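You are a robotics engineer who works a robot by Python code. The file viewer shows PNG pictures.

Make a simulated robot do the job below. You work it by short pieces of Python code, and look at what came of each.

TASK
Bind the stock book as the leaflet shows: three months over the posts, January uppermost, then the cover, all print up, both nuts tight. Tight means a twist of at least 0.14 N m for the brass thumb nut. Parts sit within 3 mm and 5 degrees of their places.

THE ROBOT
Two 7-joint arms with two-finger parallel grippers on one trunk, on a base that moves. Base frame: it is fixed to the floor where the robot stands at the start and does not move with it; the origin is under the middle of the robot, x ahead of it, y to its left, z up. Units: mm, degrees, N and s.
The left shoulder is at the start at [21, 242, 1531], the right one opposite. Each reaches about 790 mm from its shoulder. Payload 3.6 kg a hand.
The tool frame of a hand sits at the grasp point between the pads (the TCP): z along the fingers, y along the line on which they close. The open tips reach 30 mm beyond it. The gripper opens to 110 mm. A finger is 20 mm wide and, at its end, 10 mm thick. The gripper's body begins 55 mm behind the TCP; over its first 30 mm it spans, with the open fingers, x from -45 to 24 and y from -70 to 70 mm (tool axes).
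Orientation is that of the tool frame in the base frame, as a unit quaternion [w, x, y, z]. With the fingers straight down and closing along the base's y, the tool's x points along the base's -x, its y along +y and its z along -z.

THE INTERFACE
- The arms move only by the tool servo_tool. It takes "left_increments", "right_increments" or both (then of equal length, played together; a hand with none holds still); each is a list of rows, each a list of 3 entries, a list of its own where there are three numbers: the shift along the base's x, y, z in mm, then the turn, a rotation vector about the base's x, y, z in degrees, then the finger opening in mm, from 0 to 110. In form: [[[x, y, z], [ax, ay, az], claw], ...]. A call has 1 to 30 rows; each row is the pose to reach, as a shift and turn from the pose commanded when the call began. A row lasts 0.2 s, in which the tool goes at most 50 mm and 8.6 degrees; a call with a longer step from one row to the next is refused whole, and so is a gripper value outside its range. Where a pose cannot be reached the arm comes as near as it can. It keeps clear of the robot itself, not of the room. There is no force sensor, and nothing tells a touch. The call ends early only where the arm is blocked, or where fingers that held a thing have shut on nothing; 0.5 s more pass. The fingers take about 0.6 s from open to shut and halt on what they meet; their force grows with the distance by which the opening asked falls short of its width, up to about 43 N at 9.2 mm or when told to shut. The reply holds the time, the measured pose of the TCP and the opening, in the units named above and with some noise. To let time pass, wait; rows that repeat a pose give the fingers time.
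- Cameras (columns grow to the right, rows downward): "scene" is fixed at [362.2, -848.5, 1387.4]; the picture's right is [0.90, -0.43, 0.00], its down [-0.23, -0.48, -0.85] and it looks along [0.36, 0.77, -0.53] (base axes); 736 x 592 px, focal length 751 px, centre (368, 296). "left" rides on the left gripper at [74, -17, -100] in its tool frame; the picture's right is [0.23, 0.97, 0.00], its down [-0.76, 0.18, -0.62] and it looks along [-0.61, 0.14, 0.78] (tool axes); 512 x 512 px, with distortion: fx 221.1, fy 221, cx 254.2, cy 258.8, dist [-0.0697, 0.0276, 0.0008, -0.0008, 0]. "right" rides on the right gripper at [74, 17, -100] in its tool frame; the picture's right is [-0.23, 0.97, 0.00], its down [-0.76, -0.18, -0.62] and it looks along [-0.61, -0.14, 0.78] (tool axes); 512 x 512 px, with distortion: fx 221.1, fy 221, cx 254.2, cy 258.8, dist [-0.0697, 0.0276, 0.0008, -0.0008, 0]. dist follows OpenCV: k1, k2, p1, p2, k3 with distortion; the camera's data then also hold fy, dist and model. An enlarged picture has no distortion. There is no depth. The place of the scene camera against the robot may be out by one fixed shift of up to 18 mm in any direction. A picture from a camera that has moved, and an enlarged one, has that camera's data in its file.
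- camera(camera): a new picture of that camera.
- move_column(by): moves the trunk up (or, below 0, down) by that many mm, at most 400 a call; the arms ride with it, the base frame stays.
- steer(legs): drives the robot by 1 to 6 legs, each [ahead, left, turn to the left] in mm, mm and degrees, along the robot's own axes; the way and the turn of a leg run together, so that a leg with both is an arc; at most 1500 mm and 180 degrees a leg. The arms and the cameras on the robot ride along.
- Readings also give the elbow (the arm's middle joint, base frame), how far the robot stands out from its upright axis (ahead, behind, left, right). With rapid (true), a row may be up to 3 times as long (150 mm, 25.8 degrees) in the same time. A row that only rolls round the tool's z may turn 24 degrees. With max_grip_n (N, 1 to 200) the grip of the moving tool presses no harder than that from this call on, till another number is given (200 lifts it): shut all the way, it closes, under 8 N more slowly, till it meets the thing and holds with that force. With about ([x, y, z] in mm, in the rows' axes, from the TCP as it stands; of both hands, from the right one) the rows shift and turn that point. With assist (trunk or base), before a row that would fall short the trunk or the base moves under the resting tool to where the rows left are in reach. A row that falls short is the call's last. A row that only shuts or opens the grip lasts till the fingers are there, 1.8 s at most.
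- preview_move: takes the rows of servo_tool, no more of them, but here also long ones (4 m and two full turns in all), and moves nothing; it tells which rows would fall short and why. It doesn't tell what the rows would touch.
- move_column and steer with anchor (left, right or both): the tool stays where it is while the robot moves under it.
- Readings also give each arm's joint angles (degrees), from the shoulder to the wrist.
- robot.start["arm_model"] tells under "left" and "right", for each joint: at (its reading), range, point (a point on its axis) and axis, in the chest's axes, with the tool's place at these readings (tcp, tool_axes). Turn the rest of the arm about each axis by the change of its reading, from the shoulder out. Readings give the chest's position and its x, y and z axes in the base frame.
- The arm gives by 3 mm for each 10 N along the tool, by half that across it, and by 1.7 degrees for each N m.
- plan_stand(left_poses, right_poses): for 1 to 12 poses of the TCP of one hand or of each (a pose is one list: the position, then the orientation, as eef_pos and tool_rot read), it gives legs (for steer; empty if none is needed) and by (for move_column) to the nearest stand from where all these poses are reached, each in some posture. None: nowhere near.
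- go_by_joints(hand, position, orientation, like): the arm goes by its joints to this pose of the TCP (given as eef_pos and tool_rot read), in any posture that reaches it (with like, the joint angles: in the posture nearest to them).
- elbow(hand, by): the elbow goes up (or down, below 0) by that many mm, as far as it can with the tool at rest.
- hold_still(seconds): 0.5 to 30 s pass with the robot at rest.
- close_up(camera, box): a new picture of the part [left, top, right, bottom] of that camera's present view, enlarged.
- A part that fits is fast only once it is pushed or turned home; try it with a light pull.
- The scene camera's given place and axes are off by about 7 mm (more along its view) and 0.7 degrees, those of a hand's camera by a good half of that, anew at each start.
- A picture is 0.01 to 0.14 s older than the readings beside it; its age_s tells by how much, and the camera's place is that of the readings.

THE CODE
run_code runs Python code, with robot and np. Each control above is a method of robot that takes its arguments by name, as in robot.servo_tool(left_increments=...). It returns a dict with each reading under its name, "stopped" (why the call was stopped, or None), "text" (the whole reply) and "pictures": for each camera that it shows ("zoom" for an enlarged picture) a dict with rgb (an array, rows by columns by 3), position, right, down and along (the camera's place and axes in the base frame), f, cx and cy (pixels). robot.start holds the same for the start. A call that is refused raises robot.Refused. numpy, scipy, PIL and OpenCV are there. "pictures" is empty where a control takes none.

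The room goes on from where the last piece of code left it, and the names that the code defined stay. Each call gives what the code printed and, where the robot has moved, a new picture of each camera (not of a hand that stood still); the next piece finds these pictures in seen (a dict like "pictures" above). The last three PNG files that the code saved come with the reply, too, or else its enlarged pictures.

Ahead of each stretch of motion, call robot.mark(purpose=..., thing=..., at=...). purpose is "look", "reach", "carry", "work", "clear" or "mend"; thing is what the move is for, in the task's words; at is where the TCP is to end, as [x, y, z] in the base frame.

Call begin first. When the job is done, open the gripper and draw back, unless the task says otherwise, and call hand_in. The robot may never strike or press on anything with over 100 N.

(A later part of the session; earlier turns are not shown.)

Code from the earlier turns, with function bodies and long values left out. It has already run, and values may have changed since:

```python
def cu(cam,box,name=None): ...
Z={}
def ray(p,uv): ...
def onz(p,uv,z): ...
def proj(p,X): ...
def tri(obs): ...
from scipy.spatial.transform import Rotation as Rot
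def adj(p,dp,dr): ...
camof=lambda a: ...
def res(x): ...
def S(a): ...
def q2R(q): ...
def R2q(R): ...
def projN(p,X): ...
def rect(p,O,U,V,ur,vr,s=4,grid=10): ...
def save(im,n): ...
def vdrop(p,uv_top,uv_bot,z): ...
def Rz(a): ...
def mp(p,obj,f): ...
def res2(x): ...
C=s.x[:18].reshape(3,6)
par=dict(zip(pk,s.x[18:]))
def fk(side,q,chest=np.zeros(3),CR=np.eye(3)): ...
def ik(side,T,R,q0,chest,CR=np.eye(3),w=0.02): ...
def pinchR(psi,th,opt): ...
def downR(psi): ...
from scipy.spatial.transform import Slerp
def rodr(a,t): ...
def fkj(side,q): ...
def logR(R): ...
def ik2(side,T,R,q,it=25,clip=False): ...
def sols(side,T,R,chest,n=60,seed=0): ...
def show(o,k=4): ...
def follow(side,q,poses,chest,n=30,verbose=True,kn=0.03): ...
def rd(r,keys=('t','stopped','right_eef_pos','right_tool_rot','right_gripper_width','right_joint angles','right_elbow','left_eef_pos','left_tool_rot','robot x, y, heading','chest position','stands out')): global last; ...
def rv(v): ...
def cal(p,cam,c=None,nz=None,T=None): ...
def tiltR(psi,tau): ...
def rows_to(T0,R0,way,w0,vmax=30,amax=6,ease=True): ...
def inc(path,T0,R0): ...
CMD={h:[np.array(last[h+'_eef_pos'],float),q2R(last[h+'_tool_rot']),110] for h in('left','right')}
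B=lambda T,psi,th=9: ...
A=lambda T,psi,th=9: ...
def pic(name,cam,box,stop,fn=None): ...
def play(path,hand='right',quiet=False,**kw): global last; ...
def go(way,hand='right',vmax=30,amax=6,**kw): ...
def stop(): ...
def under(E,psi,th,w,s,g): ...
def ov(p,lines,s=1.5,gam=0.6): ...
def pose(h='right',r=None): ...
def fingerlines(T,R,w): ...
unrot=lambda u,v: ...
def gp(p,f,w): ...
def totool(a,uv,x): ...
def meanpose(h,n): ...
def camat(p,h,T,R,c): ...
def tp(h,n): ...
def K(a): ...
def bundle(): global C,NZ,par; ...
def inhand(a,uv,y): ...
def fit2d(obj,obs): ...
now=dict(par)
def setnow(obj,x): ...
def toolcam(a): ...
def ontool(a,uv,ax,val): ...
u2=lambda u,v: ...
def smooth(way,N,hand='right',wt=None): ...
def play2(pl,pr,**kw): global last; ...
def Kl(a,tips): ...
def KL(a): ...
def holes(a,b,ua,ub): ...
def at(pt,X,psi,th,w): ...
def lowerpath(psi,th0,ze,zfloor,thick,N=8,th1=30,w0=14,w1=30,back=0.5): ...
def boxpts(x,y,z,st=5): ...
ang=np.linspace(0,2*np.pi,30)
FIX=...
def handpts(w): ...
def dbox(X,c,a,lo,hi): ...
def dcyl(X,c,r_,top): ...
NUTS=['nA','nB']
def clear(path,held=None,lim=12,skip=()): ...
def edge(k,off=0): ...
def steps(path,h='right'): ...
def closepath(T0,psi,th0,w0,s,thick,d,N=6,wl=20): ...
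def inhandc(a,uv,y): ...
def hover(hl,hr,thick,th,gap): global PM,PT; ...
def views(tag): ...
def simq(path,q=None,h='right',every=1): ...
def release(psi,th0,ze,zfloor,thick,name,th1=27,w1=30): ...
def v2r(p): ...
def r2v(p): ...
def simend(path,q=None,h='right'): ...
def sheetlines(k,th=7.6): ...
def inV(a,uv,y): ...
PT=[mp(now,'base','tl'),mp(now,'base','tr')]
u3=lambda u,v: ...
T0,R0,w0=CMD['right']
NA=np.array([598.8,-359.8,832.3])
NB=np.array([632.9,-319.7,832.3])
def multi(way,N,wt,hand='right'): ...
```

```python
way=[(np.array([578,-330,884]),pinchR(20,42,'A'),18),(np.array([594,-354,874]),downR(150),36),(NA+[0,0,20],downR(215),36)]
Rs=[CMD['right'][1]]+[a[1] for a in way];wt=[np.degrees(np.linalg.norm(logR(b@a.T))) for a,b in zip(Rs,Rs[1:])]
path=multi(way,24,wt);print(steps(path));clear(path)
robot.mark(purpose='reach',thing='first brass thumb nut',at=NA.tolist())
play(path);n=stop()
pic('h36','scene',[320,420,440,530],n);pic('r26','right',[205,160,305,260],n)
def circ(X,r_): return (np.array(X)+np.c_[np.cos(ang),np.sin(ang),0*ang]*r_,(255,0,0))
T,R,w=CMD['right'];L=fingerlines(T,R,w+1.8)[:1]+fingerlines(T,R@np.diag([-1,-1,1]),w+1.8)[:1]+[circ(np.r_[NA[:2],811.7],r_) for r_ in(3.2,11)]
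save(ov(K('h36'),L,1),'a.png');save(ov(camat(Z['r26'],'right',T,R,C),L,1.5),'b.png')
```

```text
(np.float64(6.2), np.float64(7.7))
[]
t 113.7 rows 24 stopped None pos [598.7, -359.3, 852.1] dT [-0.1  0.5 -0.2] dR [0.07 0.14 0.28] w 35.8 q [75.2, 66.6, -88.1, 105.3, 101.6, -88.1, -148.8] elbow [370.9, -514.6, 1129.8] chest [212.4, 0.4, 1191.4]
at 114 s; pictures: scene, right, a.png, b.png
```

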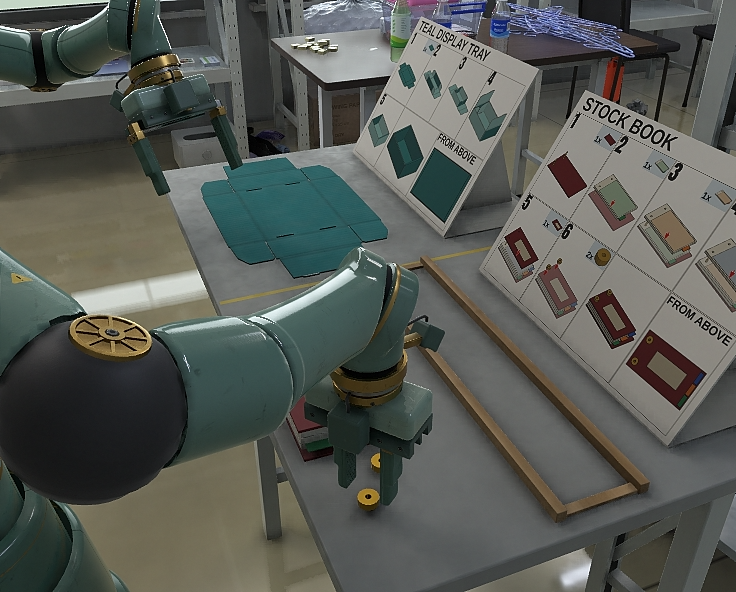

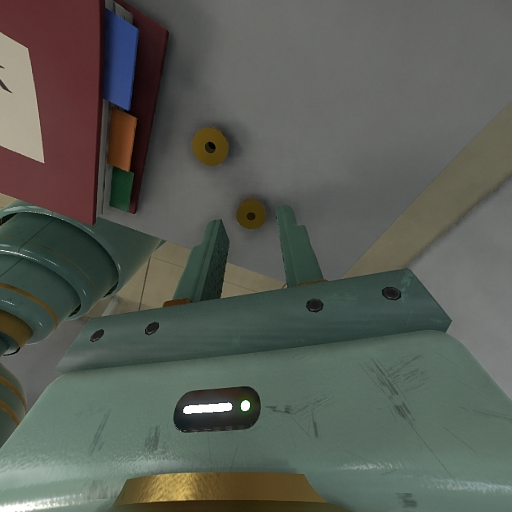

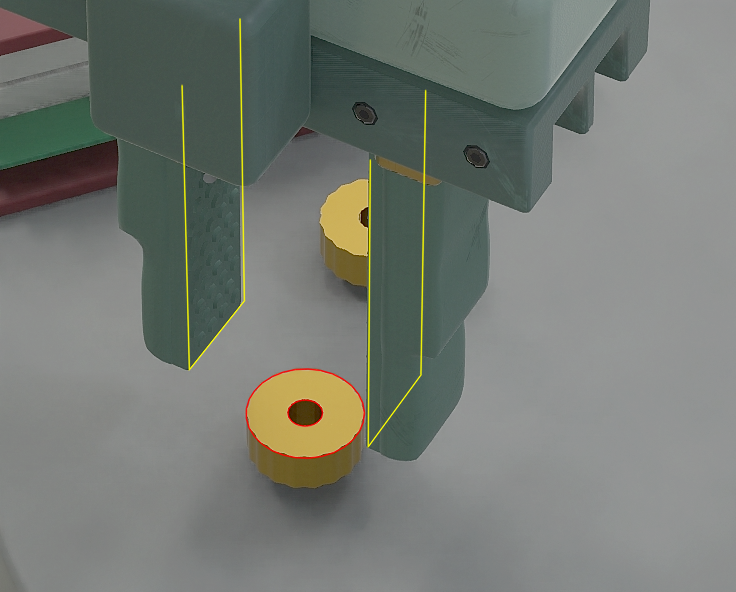

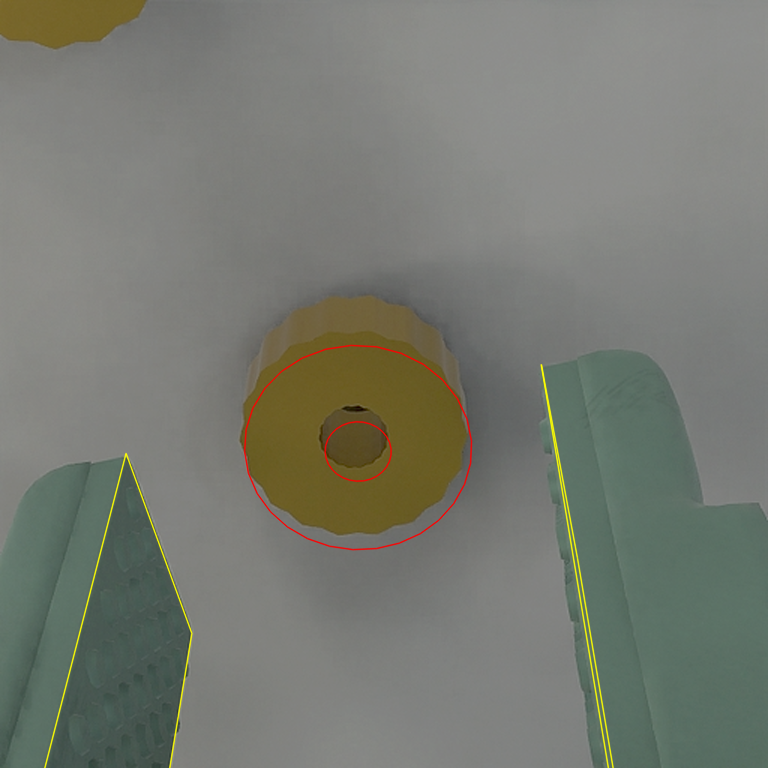

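```python
T,R,w=CMD['right']
X,e=tri([(K('h36'),(305,412.5)),(camat(Z['r26'],'right',T,R,C),(353/1.5,436.5/1.5))]);print(X,e)
G=np.r_[X[:2],832.3]
play(smooth([(G,R,36)],3),quiet=True)
play([(G,R,0)],max_grip_n=16);n=stop()
pic('r27','right',[215,185,295,265],n,'a.png');pic('h37','scene',[320,440,420,530],n,'b.png')
```

```text
[ 599.42 -358.93  810.51] [0.1, 0.1]
t 116.2 rows 1 stopped None pos [598.6, -360.0, 832.8] dT [-0.82 -1.07  0.5 ] dR [0.04 0.25 0.17] w 21.5 q [74.6, 65.2, -90.7, 103.1, 99.2, -84.3, -150.3] elbow [374.7, -512.5, 1126.2] chest [212.3, 0.5, 1191.6]
at 116 s; pictures: scene, right, a.png, b.png
```

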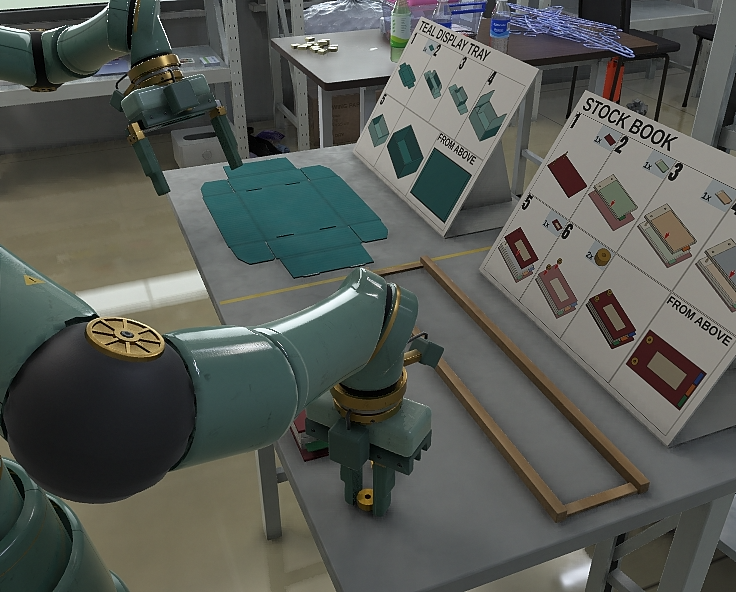

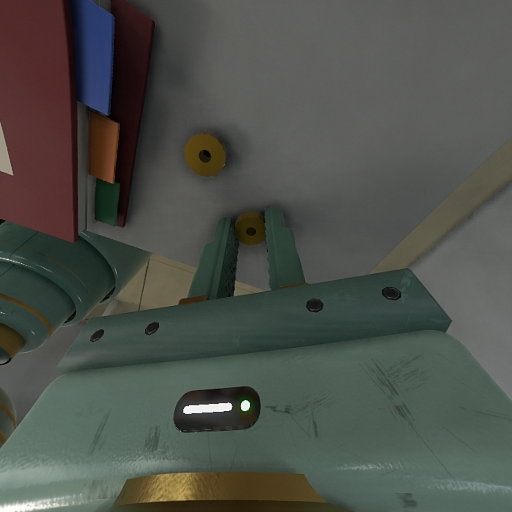

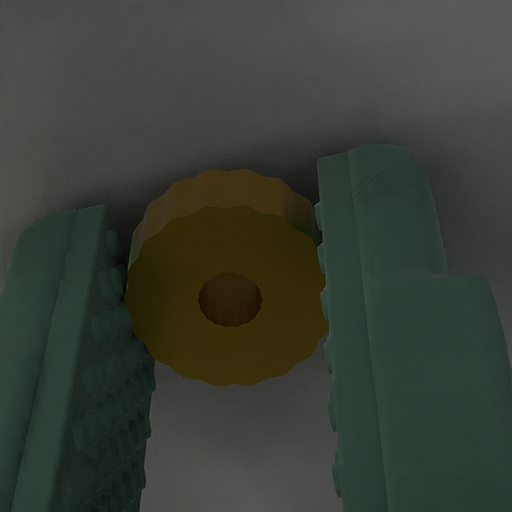

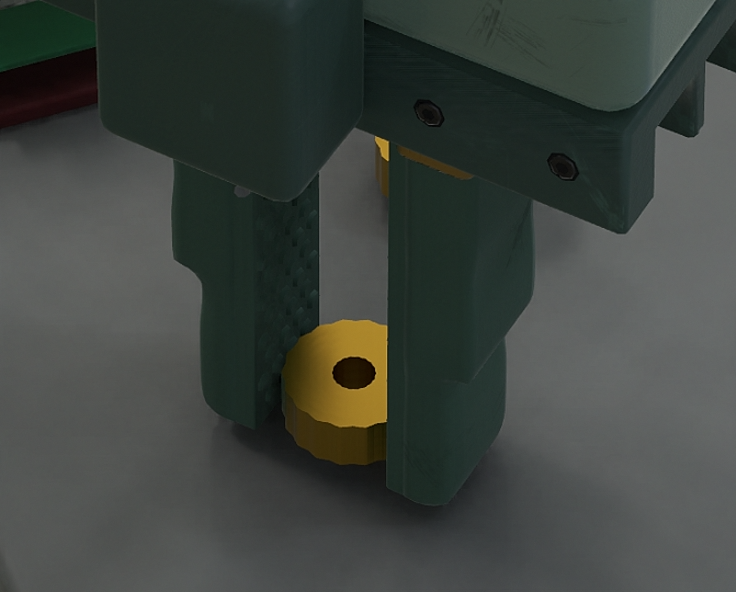

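```python
T,R,w=CMD['right']
X,e=tri([(K('h37'),(354,373)),(camat(Z['r27'],'right',T,R,C),(230,299.5))]);NH=R.T@(X-T);print(X,e,NH)
NUTS.remove('nA');YW=252;Rn=downR(YW)
Hv=PT[1]+[0,0,3+12]-Rn@NH
path=smooth([(T+[0,2,36],downR(217),0),(T+[14,55,56],downR(224),0),(Hv+[-4,-14,11],downR(YW-2),0),(Hv,Rn,0)],15,wt=[45,55,175,35]);print(steps(path),simend(path));clear(path,held=boxpts((-11,11),(-11,11),(21,34)))
pv=robot.preview_move(right_increments=inc(path,T,R))['text'];print(pv)
if pv.startswith('every'):
    robot.mark(purpose='carry',thing='first brass thumb nut',at=(Hv-[0,0,5]).round(1).tolist())
    play(path);n=stop()
    pic('h38','scene',[290,285,370,349],n,'a.png');pic('l18','left',[220,200,270,250],n,'b.png');pic('r28','right',[215,185,295,265],n,'c.png')
```

```text
[ 599.11 -358.69  810.29] [0.2, 0.2] [-0.12 -0.37 22.01]
(np.float64(40.1), np.float64(5.1)) (array([  82.,   23.,  -90.,   86.,  107., -100., -157.]), np.float64(0.3), np.float64(7.0), np.float64(99.0), array([ 519., -336., 1108.]))
[(('held', 'table'), (2.5, 1)), (('held', 'tr'), (3.0, 15)), (('low', 'table'), (6.5, 1)), (('upp', 'table'), (6.5, 1)), (('upp', 'tr'), (7.0, 15)), (('low', 'tr'), (7.1, 15)), (('held', 'book'), (11.1, 15))]
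every row is in reach
t 120.2 rows 15 stopped None pos [668.8, -90.6, 875.8] dT [0.07 1.23 0.21] dR [-0.28 -0.2   0.18] w 21.2 q [82.6, 22.9, -89.7, 86.8, 106.6, -100.6, -156.4] elbow [516.8, -337.2, 1106.2] chest [212.6, 0.7, 1191.1]
at 120 s; pictures: scene, right, a.png, b.png, c.png
```

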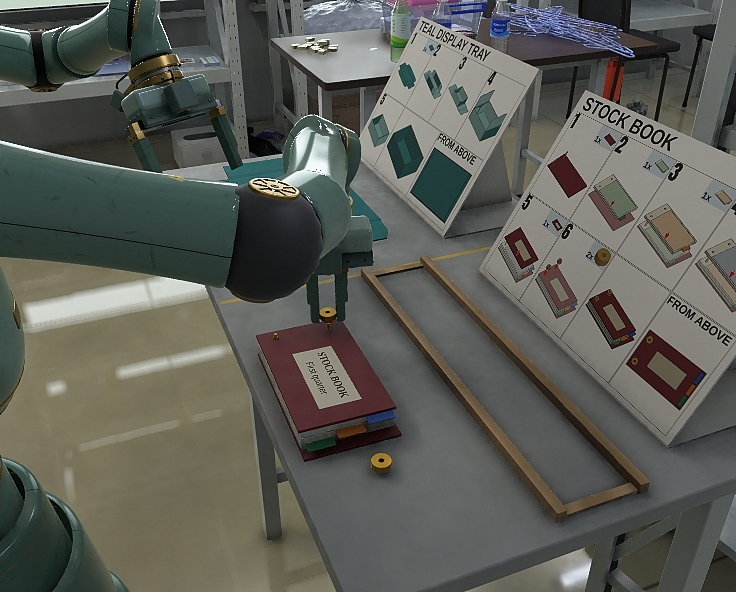

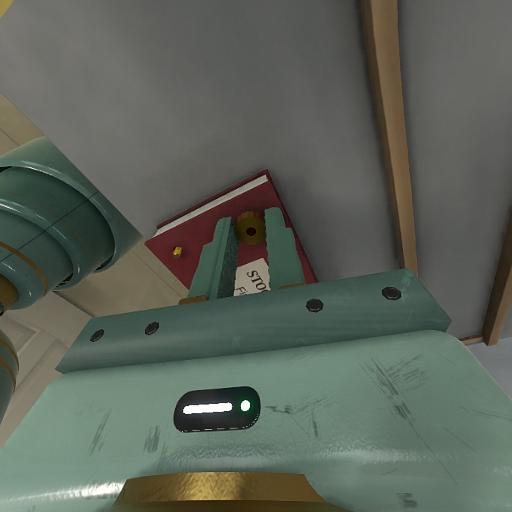

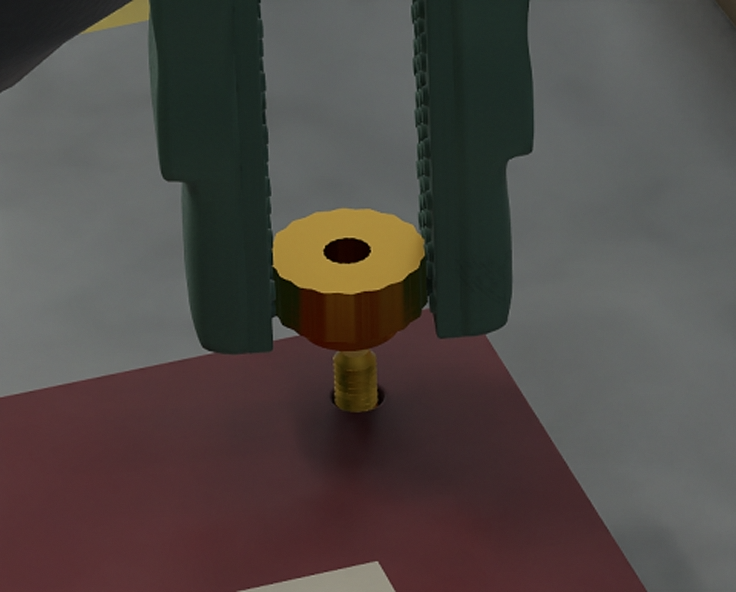

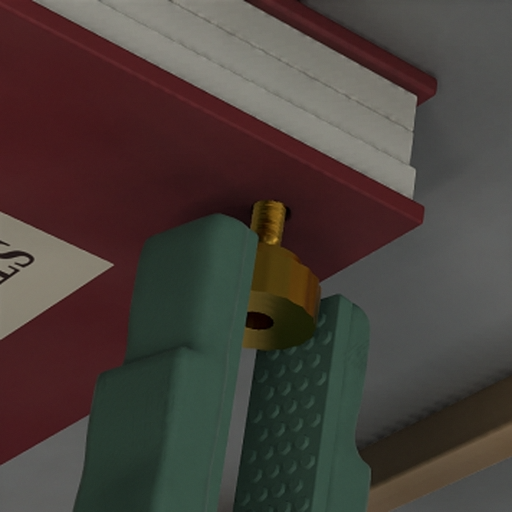

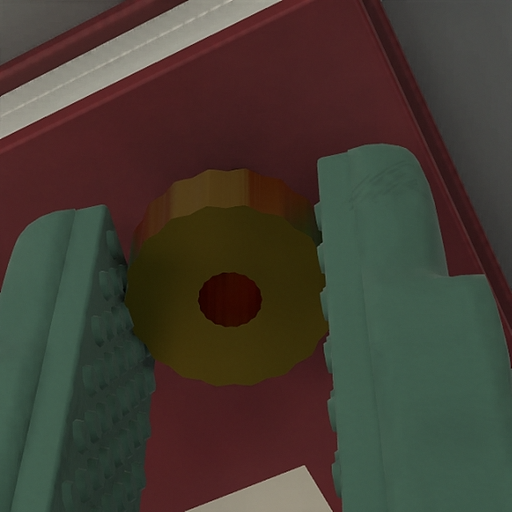

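```python
X,e=tri([(K('h38'),(347,251)),(KL('l18'),(256,320))]);print(X-PT[1],e)
T,R,w=CMD['right'];NH=R.T@(X-T);print(NH)
T1=PT[1]+[0,0,12+0.5]-R@NH;T2=T1-[0,0,4]
play(smooth([(T1,R,0),(T2,R,0)],4,wt=[1,1]));n=stop()
def nutviews(tag,i=1):
    pic('h'+tag,'scene',[[240,300,320,364],[290,285,370,349]][i],n,'a.png');pic('l'+tag,'left',[[190,185,240,235],[220,200,270,250]][i],n,'b.png');pic('r'+tag,'right',[215,185,295,265],n,'c.png')
nutviews('N1')
```

```text
[-0.21  0.22 16.48] [0.2, 0.2]
[ 0.03 -0.64 20.53]
t 121.2 rows 4 stopped None pos [668.1, -91.4, 868.0] dT [-0.84  0.65  0.39] dR [-0.25 -0.04  0.18] w 21.7 q [81.7, 22.7, -89.8, 86.2, 105.7, -99.9, -157.0] elbow [517.4, -334.9, 1102.1] chest [212.6, 0.6, 1191.1]
at 121 s; pictures: scene, right, a.png, b.png, c.png
```

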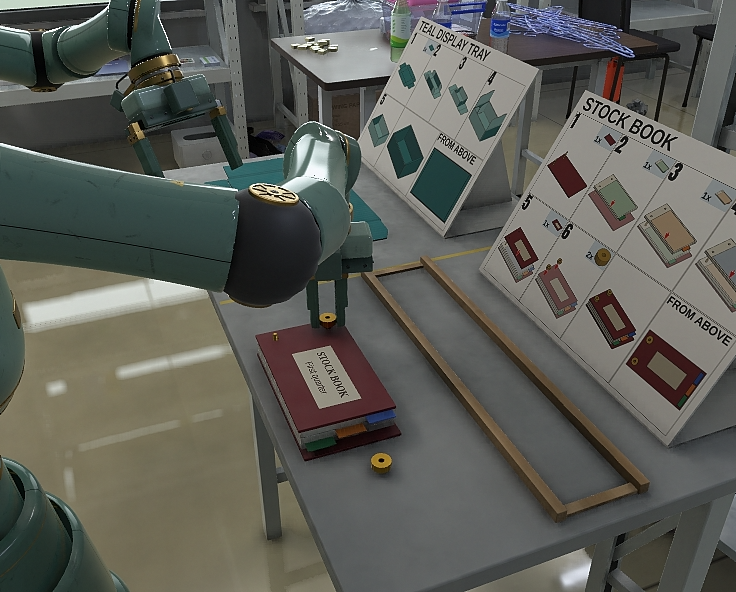

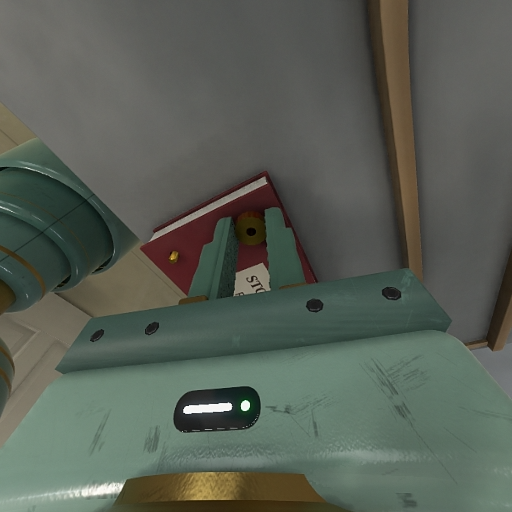

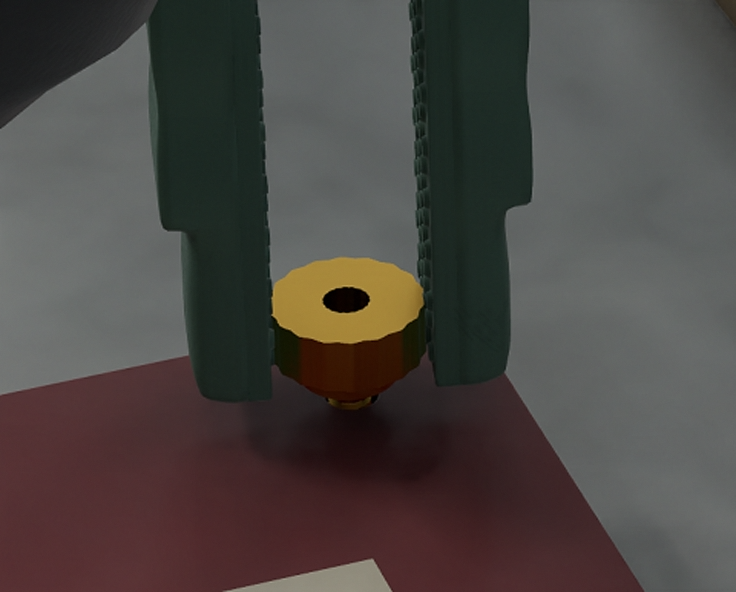

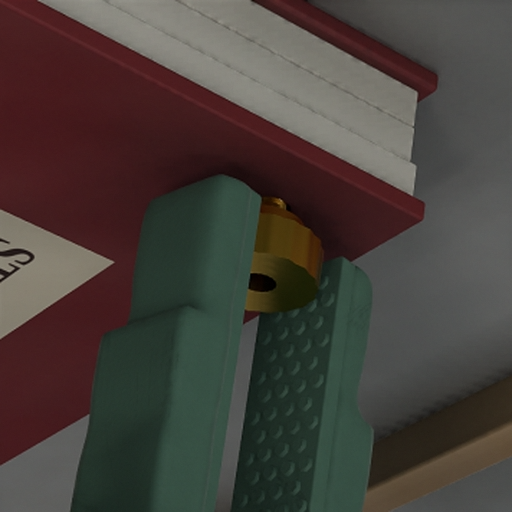

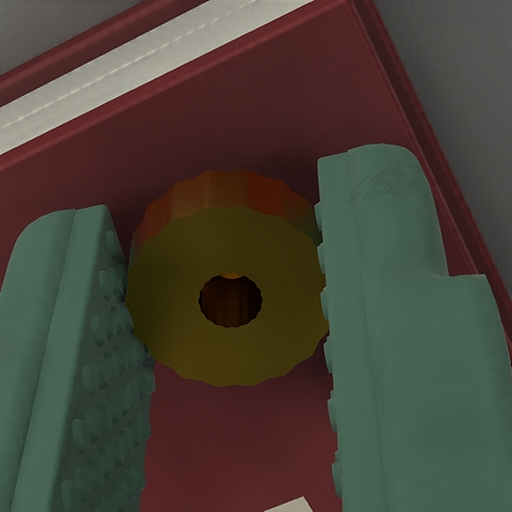

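```python
X,e=tri([(K('hN1'),(346,299.5)),(KL('lN1'),(260,282.5))]);print(X-PT[1],e)
print('cover corner',tri([(K('h34'),(586,171)),(KL('l17'),(424,301))]))
def turn(deg,dz,step=23.5,w=None,dxy=(0,0),pv=False,**kw):
    """turn about the vertical through the TCP; deg<0 is clockwise from above"""
    global last
    T,R,w0=CMD['right'];w=w0 if w is None else w;N=int(np.ceil(abs(deg)/step))
    rows=[[[dxy[0]*i/N,dxy[1]*i/N,dz*i/N],[0,0,deg*i/N],w] for i in range(1,N+1)]
    if pv:return robot.preview_move(right_increments=rows)['text']
    r=robot.servo_tool(right_increments=rows,**kw);last=r;CMD['right']=[T+[dxy[0],dxy[1],dz],Rz(deg)@R,w]
    print('t',r['t'],'stopped',r['stopped'],r['right_eef_pos'],'dT',np.array(r['right_eef_pos'])-CMD['right'][0],'dR',np.degrees(logR(q2R(r['right_tool_rot'])@CMD['right'][1].T)),'w',r['right_gripper_width'],r['right_joint angles'])
    if r['stopped']:print(r['text'])
    return r
print(turn(-320,-1,pv=True));print(turn(-360,-1,pv=True))
```

```text
[-0.58  0.11  8.67] [0.3, 0.3]
cover corner (array([691.83, -76.78, 831.02]), [0.2, 0.2])
every row is in reach
right hand would fall short: row 16 (row 16: joint 3, 7 at its end (1 is at the shoulder); short by 1.0 mm and 3.0 degrees; another posture of the arm reaches the last pose; with assist the robot looks for a place from which the rows are in reach)
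at 121 s; pictures: scene
```

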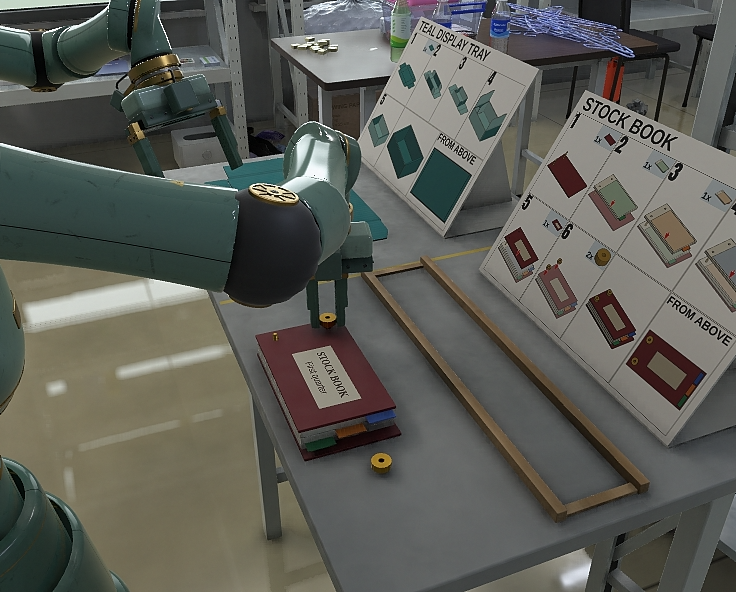

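```python
robot.mark(purpose='work',thing='first brass thumb nut',at=(CMD['right'][0]-[0,0,4.5]).round(1).tolist())
turn(-180,-1.6);n=stop();nutviews('N2')
```

```text
t 123.2 stopped None [668.4, -90.9, 867.9] dT [-0.54  1.15  1.89] dR [-0.05 -0.32 -0.07] w 21.1 [94.1, 21.1, -107.9, 86.4, 110.8, -83.2, 18.5]
at 123 s; pictures: scene, right, a.png, b.png, c.png
```

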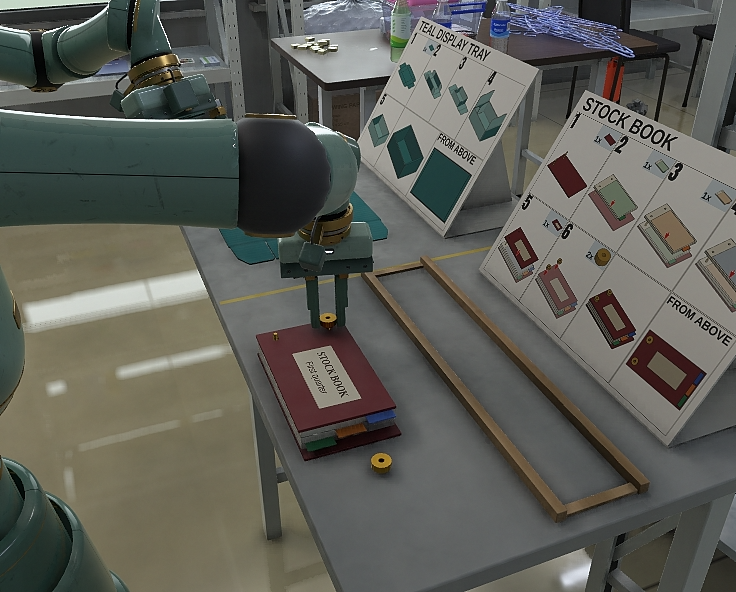

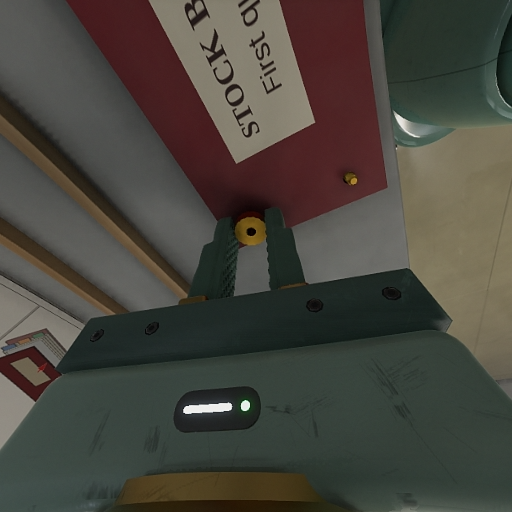

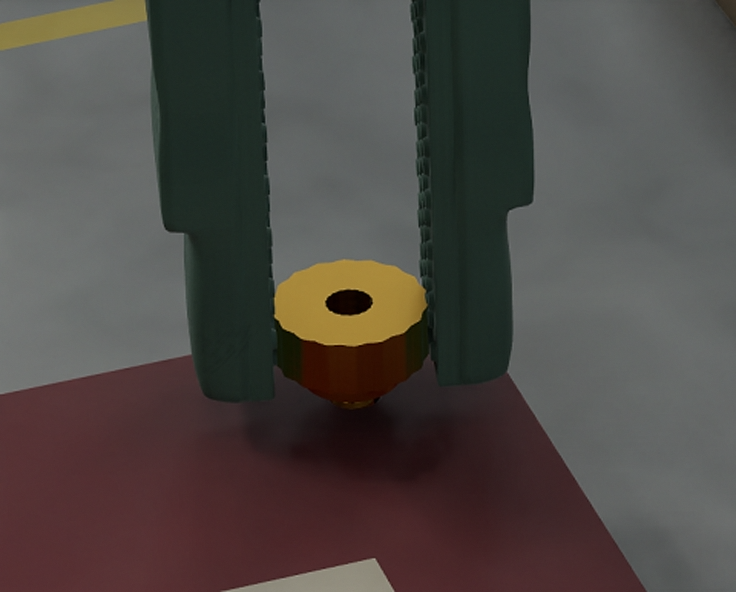

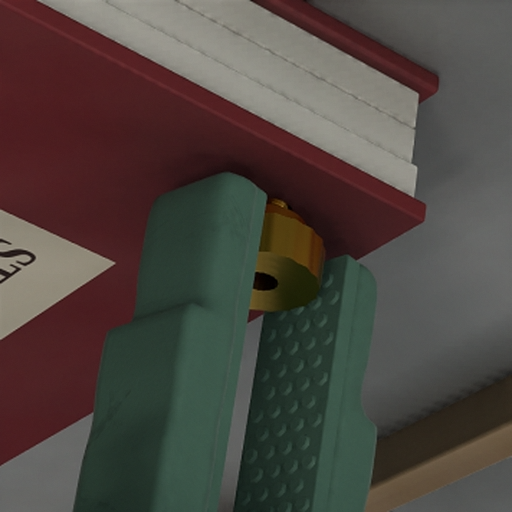

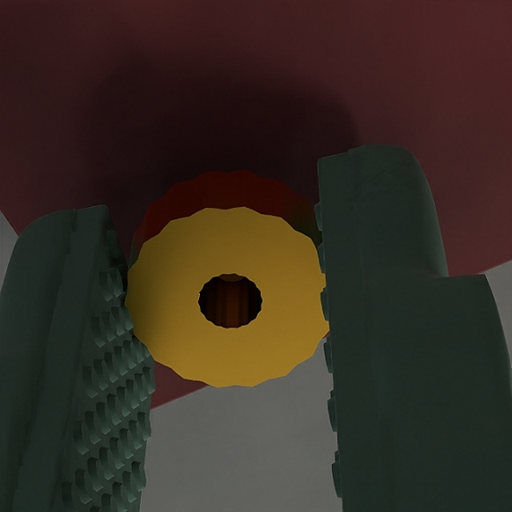

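```python
X,e=tri([(K('hN2'),(349,302)),(KL('lN2'),(263,280.5))]);print(X-PT[1],e)
turn(-140,-0.2);n=stop();nutviews('N3')
```

```text
[-0.1   0.2   8.07] [0.3, 0.3]
t 124.9 stopped None [668.5, -92.3, 866.8] dT [-0.44 -0.25  0.99] dR [0.16 0.03 0.17] w 21.1 [106.5, 14.6, -127.7, 86.0, 120.1, -65.0, 150.4]
at 125 s; pictures: scene, right, a.png, b.png, c.png
```

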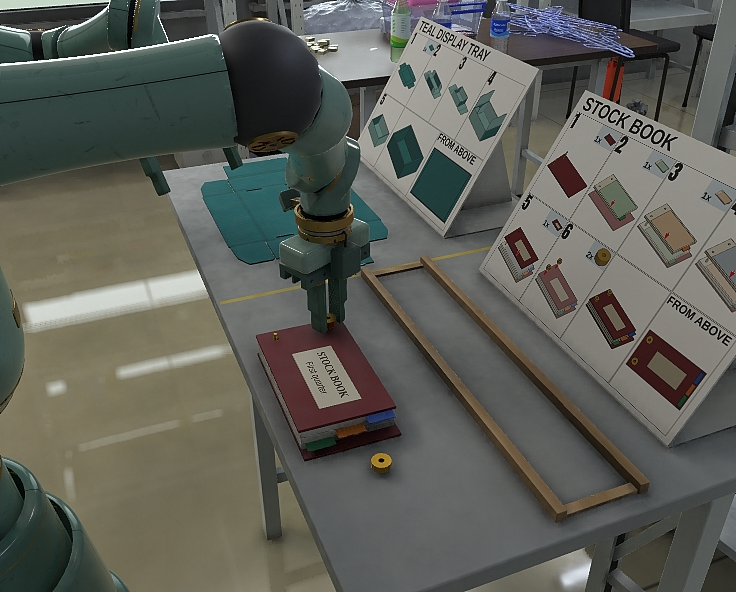

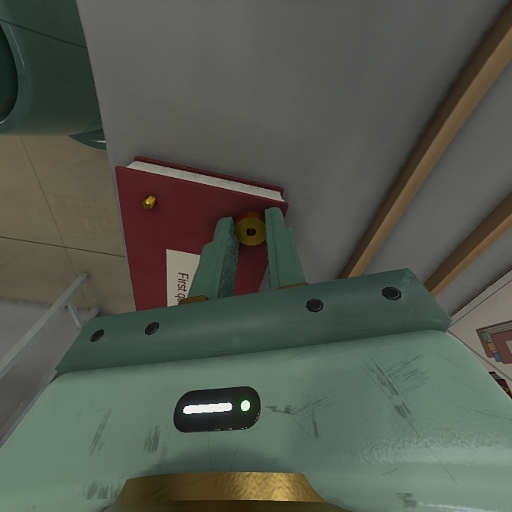

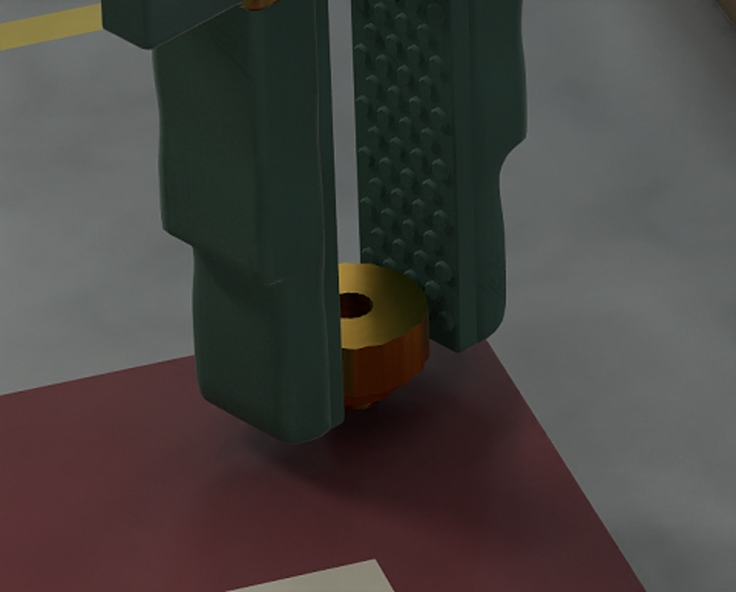

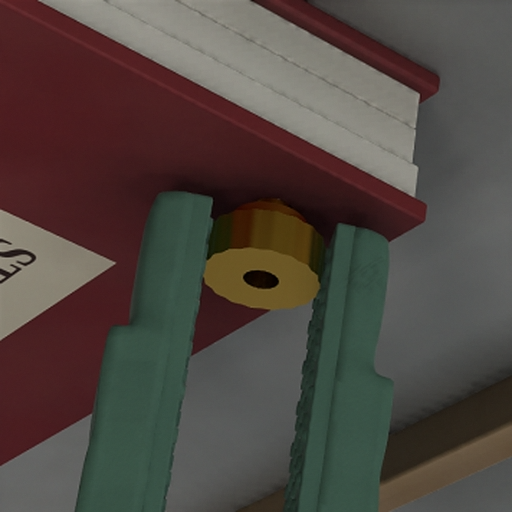

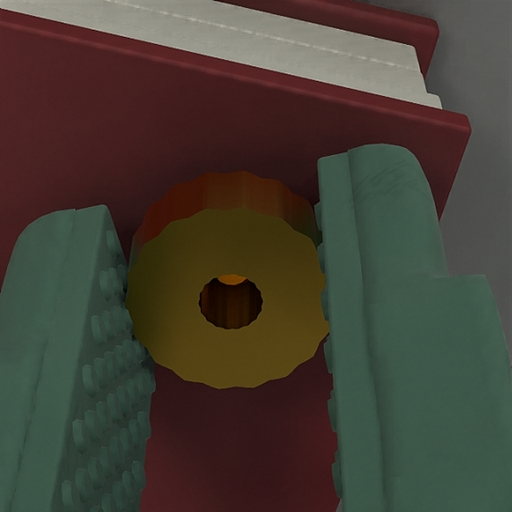

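```python
X,e=tri([(K('hN3'),(349.5,305.5)),(KL('lN3'),(261,279))]);print(X-PT[1],e)
pic('h40','scene',[280,400,350,466],n);pic('h41','scene',[350,385,420,450],n);pic('h42','scene',[245,320,315,385],n)
for a,fn in(('h40','a.png'),('h41','b.png'),('h42','c.png')): save(ov(Z[a],[],1),fn)
```

```text
[-0.27 -0.22  7.72] [0.3, 0.3]
at 125 s; pictures: a.png, b.png, c.png
```

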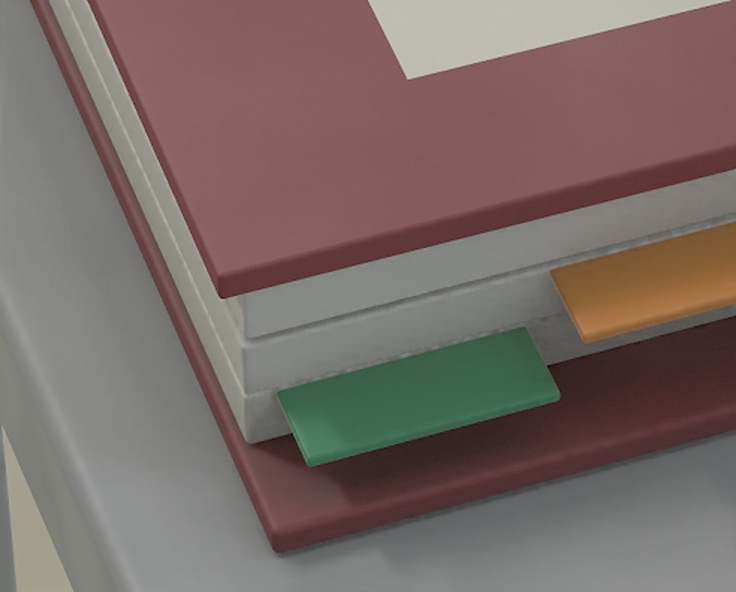

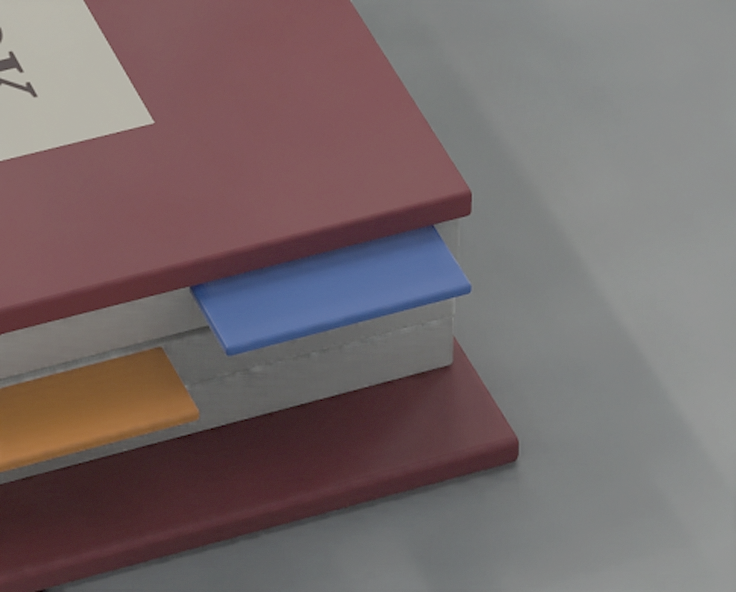

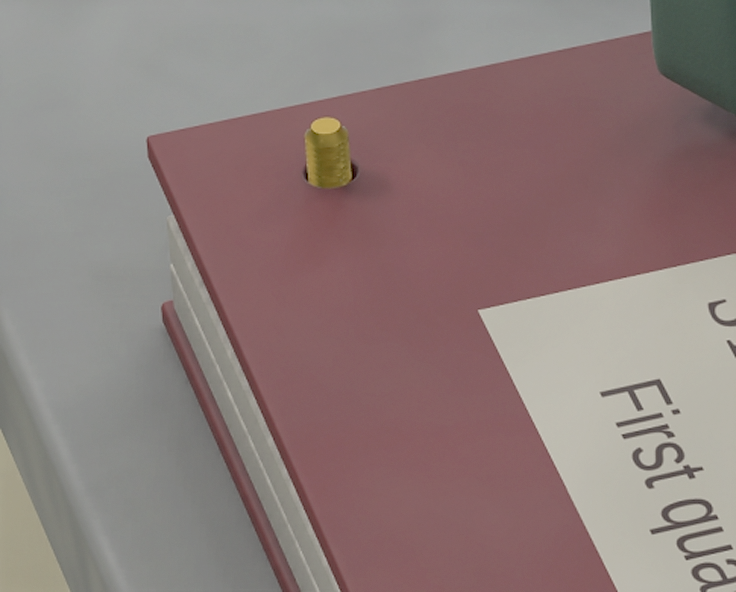

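```python
setnow('base',fit2d('base',[('h42','tl',(326,125)),('h40','nl',(276,537)),('h41','nr',(520,443))]))
def loc(X): return Rz(now['base_a']).T@(X-[now['base_x'],now['base_y'],0])
for nm,z,a,b in[('board',802.5,(276,537),(520,443)),('March bottom',802.5,(247,445),(452,365)),('Feb bottom',810.6,(246,397),(454,317)),('Jan bottom',818.8,(247,339),None),('cover',830.8,(218,279),(472,194))]:
    print(nm,loc(onz(K('h40'),a,z)),b and loc(onz(K('h41'),b,z)))
print('cover fl',loc(onz(K('h42'),(147,138),830.8)),'board fl',loc(onz(K('h42'),(161,305),802.5)))
def holdpose(psi,th,lx=-150,ly=30,dz=0):
    R=tiltR(psi,90-th);X=Rz(now['base_a'])@[lx,ly,0]+[now['base_x'],now['base_y'],830.8+dz]
    return (X-R@[9.5,0,29.5],R,0)
for psi_,th,lx in[(-35,35,-150),(-45,32,-150),(-45,28,-135),(-25,30,-130)]:
    hp_=holdpose(psi_,th,lx);way=[(np.array([500,-20,930]),tiltR(-55,48),30),(np.array([540,-185,875]),hp_[1],0),(hp_[0]+[0,0,8],hp_[1],0),hp_]
    path=smooth(way,20,'left',wt=[180,180,80,20]);print(psi_,th,hp_[0],steps(path,'left'),simend(path,h='left'))
    print(robot.preview_move(left_increments=inc(path,*CMD['left'][:2]))['text'])
```

```text
base [633.15 -88.97  85.94] was [638.69 -74.45  84.97] res [ 0.9  2.2  0.6 -0.9 -1.4 -0.4]
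board [-190.73   56.76  802.5 ] [-190.75  -56.81  802.5 ]
March bottom [-174.35   55.43  802.5 ] [-174.55  -54.54  802.5 ]
Feb bottom [-174.7    55.24  810.6 ] [-174.83  -54.56  810.6 ]
Jan bottom [-173.65   54.36  818.8 ] None
cover [-175.14   57.81  830.8 ] [-175.93  -56.16  830.8 ]
cover fl [ 17.7   56.76 830.8 ] board fl [ 16.97  57.28 802.5 ]
-35 35 [ 577.27 -225.74  855.5 ] (np.float64(35.5), np.float64(5.1)) (array([ 37., -13., -74.,  82.,   5., -73.,  70.]), np.float64(0.2), np.float64(10.0), np.float64(5.0), array([381., 143., 931.]))
every row is in reach
-45 32 [ 578.47 -222.34  854.49] (np.float64(35.8), np.float64(3.4)) (array([ 38.,  -8., -75.,  85.,   9., -62.,  59.]), np.float64(0.2), np.float64(9.0), np.float64(9.0), array([392., 171., 929.]))
every row is in reach
-45 28 [ 578.4  -206.25  853.04] (np.float64(37.8), np.float64(4.1)) (array([ 37.,  -4., -75.,  89.,   3., -57.,  60.]), np.float64(0.3), np.float64(10.0), np.float64(3.0), array([385., 191., 920.]))
every row is in reach
-25 30 [ 575.17 -207.73  853.78] (np.float64(37.7), np.float64(7.8)) (array([ 32., -14., -75.,  83.,  -8., -77.,  81.]), np.float64(0.2), np.float64(13.0), np.float64(-8.0), array([357., 141., 919.]))
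left hand would fall short: row 11, 12, 13, 14, 15, 16 (row 11: the arm would meet the robot's body; short by 33.0 mm and 7.0 degrees; another posture of the arm reaches the last pose; with assist the robot looks for a place from which the rows are in reach)
at 125 s; pictures: scene
```

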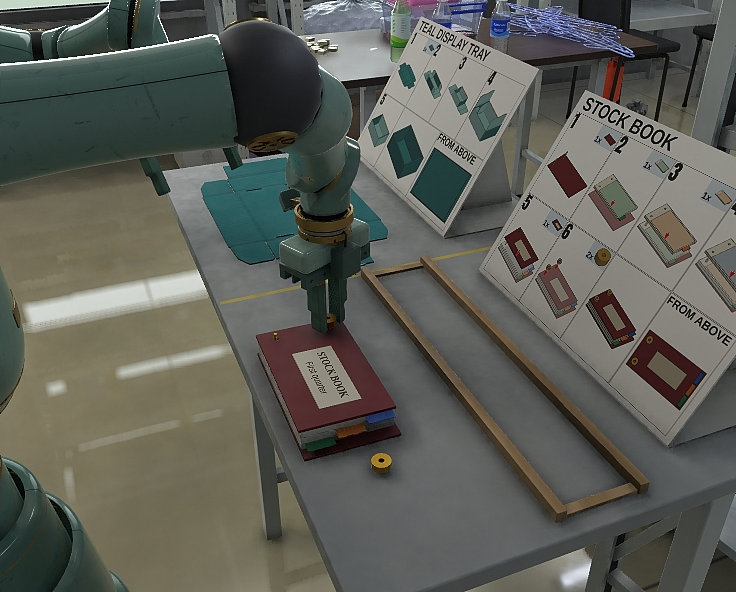

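```python
from scipy.spatial import cKDTree
def hpts(h,T,R,w):
    P=np.concatenate(list(handpts(w).values()))
    return T+(P*[1,-1,1] if h=='left' else P)@R.T
for psi_,th,lx in[(-35,35,-150),(-35,30,-158),(-40,28,-158)]:
    hp_=holdpose(psi_,th,lx,32);LPt=hpts('left',*hp_);tr=cKDTree(LPt)
    d=[min(tr.query(hpts('right',P+[0,0,24],downR(a),32))[0].min() for a in range(0,360,15)) for P in PT]
    camp=hp_[0]+(FIX['cam']*[1,-1,1])@hp_[1].T
    print(psi_,th,lx,np.round(d),'nutB',tr.query(hpts('right',NB,downR(215),36))[0].min().round(),'cam',camp.min(0),camp.max(0))
def grip(w,**kw): return play([(CMD['right'][0],CMD['right'][1],w)],quiet=True,**kw)
def stroke(deg=320,up=0.0,back=320):
    grip(30);turn(back,up)
    if last['stopped']:return
    grip(0);print('w',last['right_gripper_width']);turn(-deg,-1.2*deg/360)
stroke(up=0.9);n=stop();nutviews('N4')
```

```text
-35 35 -150 [ 6. 47.] nutB 45.0 cam [ 431.02 -182.45  837.92] [ 465.59 -144.65  868.37]
-35 30 -158 [19. 58.] nutB 40.0 cam [ 429.4  -190.09  822.96] [ 463.88 -151.42  855.57]
-40 28 -158 [11. 54.] nutB 42.0 cam [ 435.73 -178.33  816.98] [ 471.15 -138.49  850.39]
t 129.0 stopped None [668.1, -91.5, 867.4] dT [-0.84  0.55  0.69] dR [0.21 0.29 0.34] w 30.5 [80.7, 22.7, -88.6, 85.7, 105.4, -100.4, -157.6]
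w 21.0
t 133.9 stopped None [668.1, -91.6, 866.3] dT [-0.84  0.45  0.65] dR [0.16 0.03 0.02] w 20.9 [106.7, 14.6, -127.8, 86.0, 120.4, -65.1, 150.4]
at 134 s; pictures: scene, a.png, b.png, c.png
```

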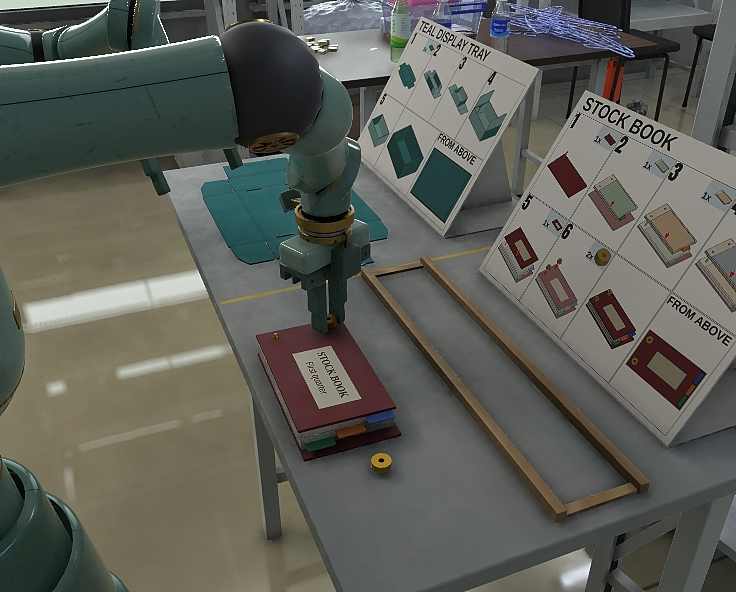

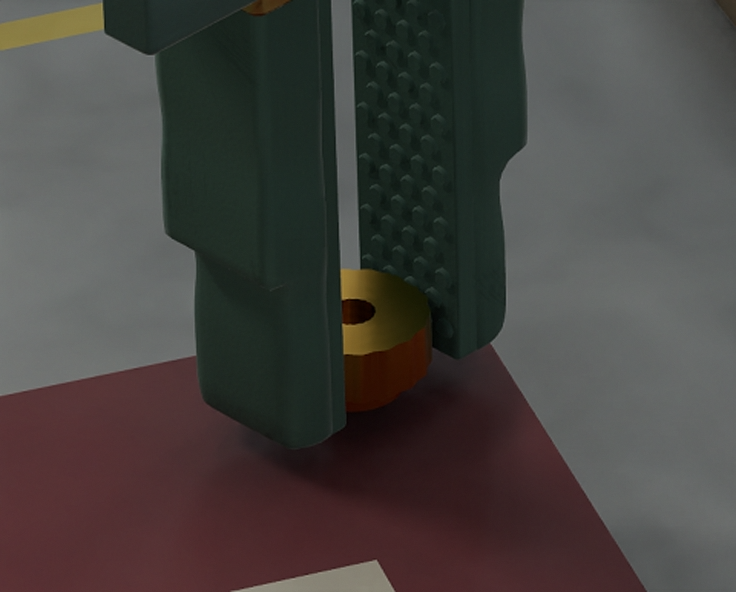

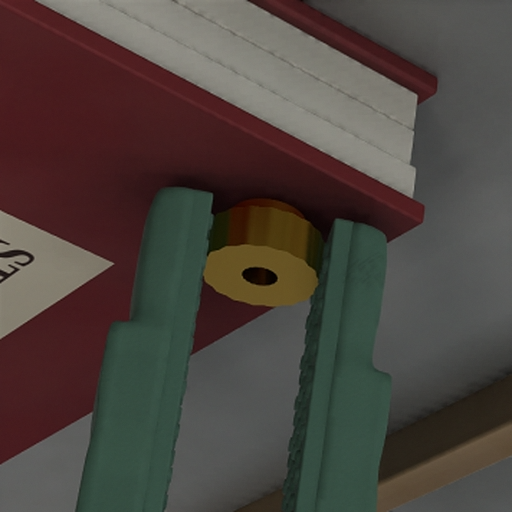

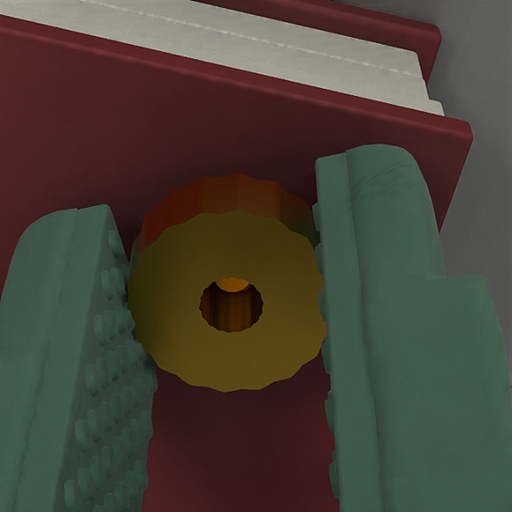

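```python
X,e=tri([(K('hN4'),(352,311.5)),(KL('lN4'),(260,275.5))]);print(X-PT[1],e)
stroke();n=stop();nutviews('N5')
```

```text
[-0.23 -0.69  6.88] [0.1, 0.1]
t 137.7 stopped None [667.9, -91.2, 865.9] dT [-1.04  0.85  0.25] dR [-0.16  0.03  0.18] w 29.8 [80.8, 22.5, -89.2, 85.4, 105.2, -100.0, -157.5]
w 21.2
t 142.4 stopped None [669.4, -91.4, 865.4] dT [0.46 0.65 0.82] dR [-0.16 -0.03 -0.24] w 21.2 [105.5, 15.0, -126.3, 85.6, 119.4, -66.5, 151.4]
at 142 s; pictures: scene, a.png, b.png, c.png
```

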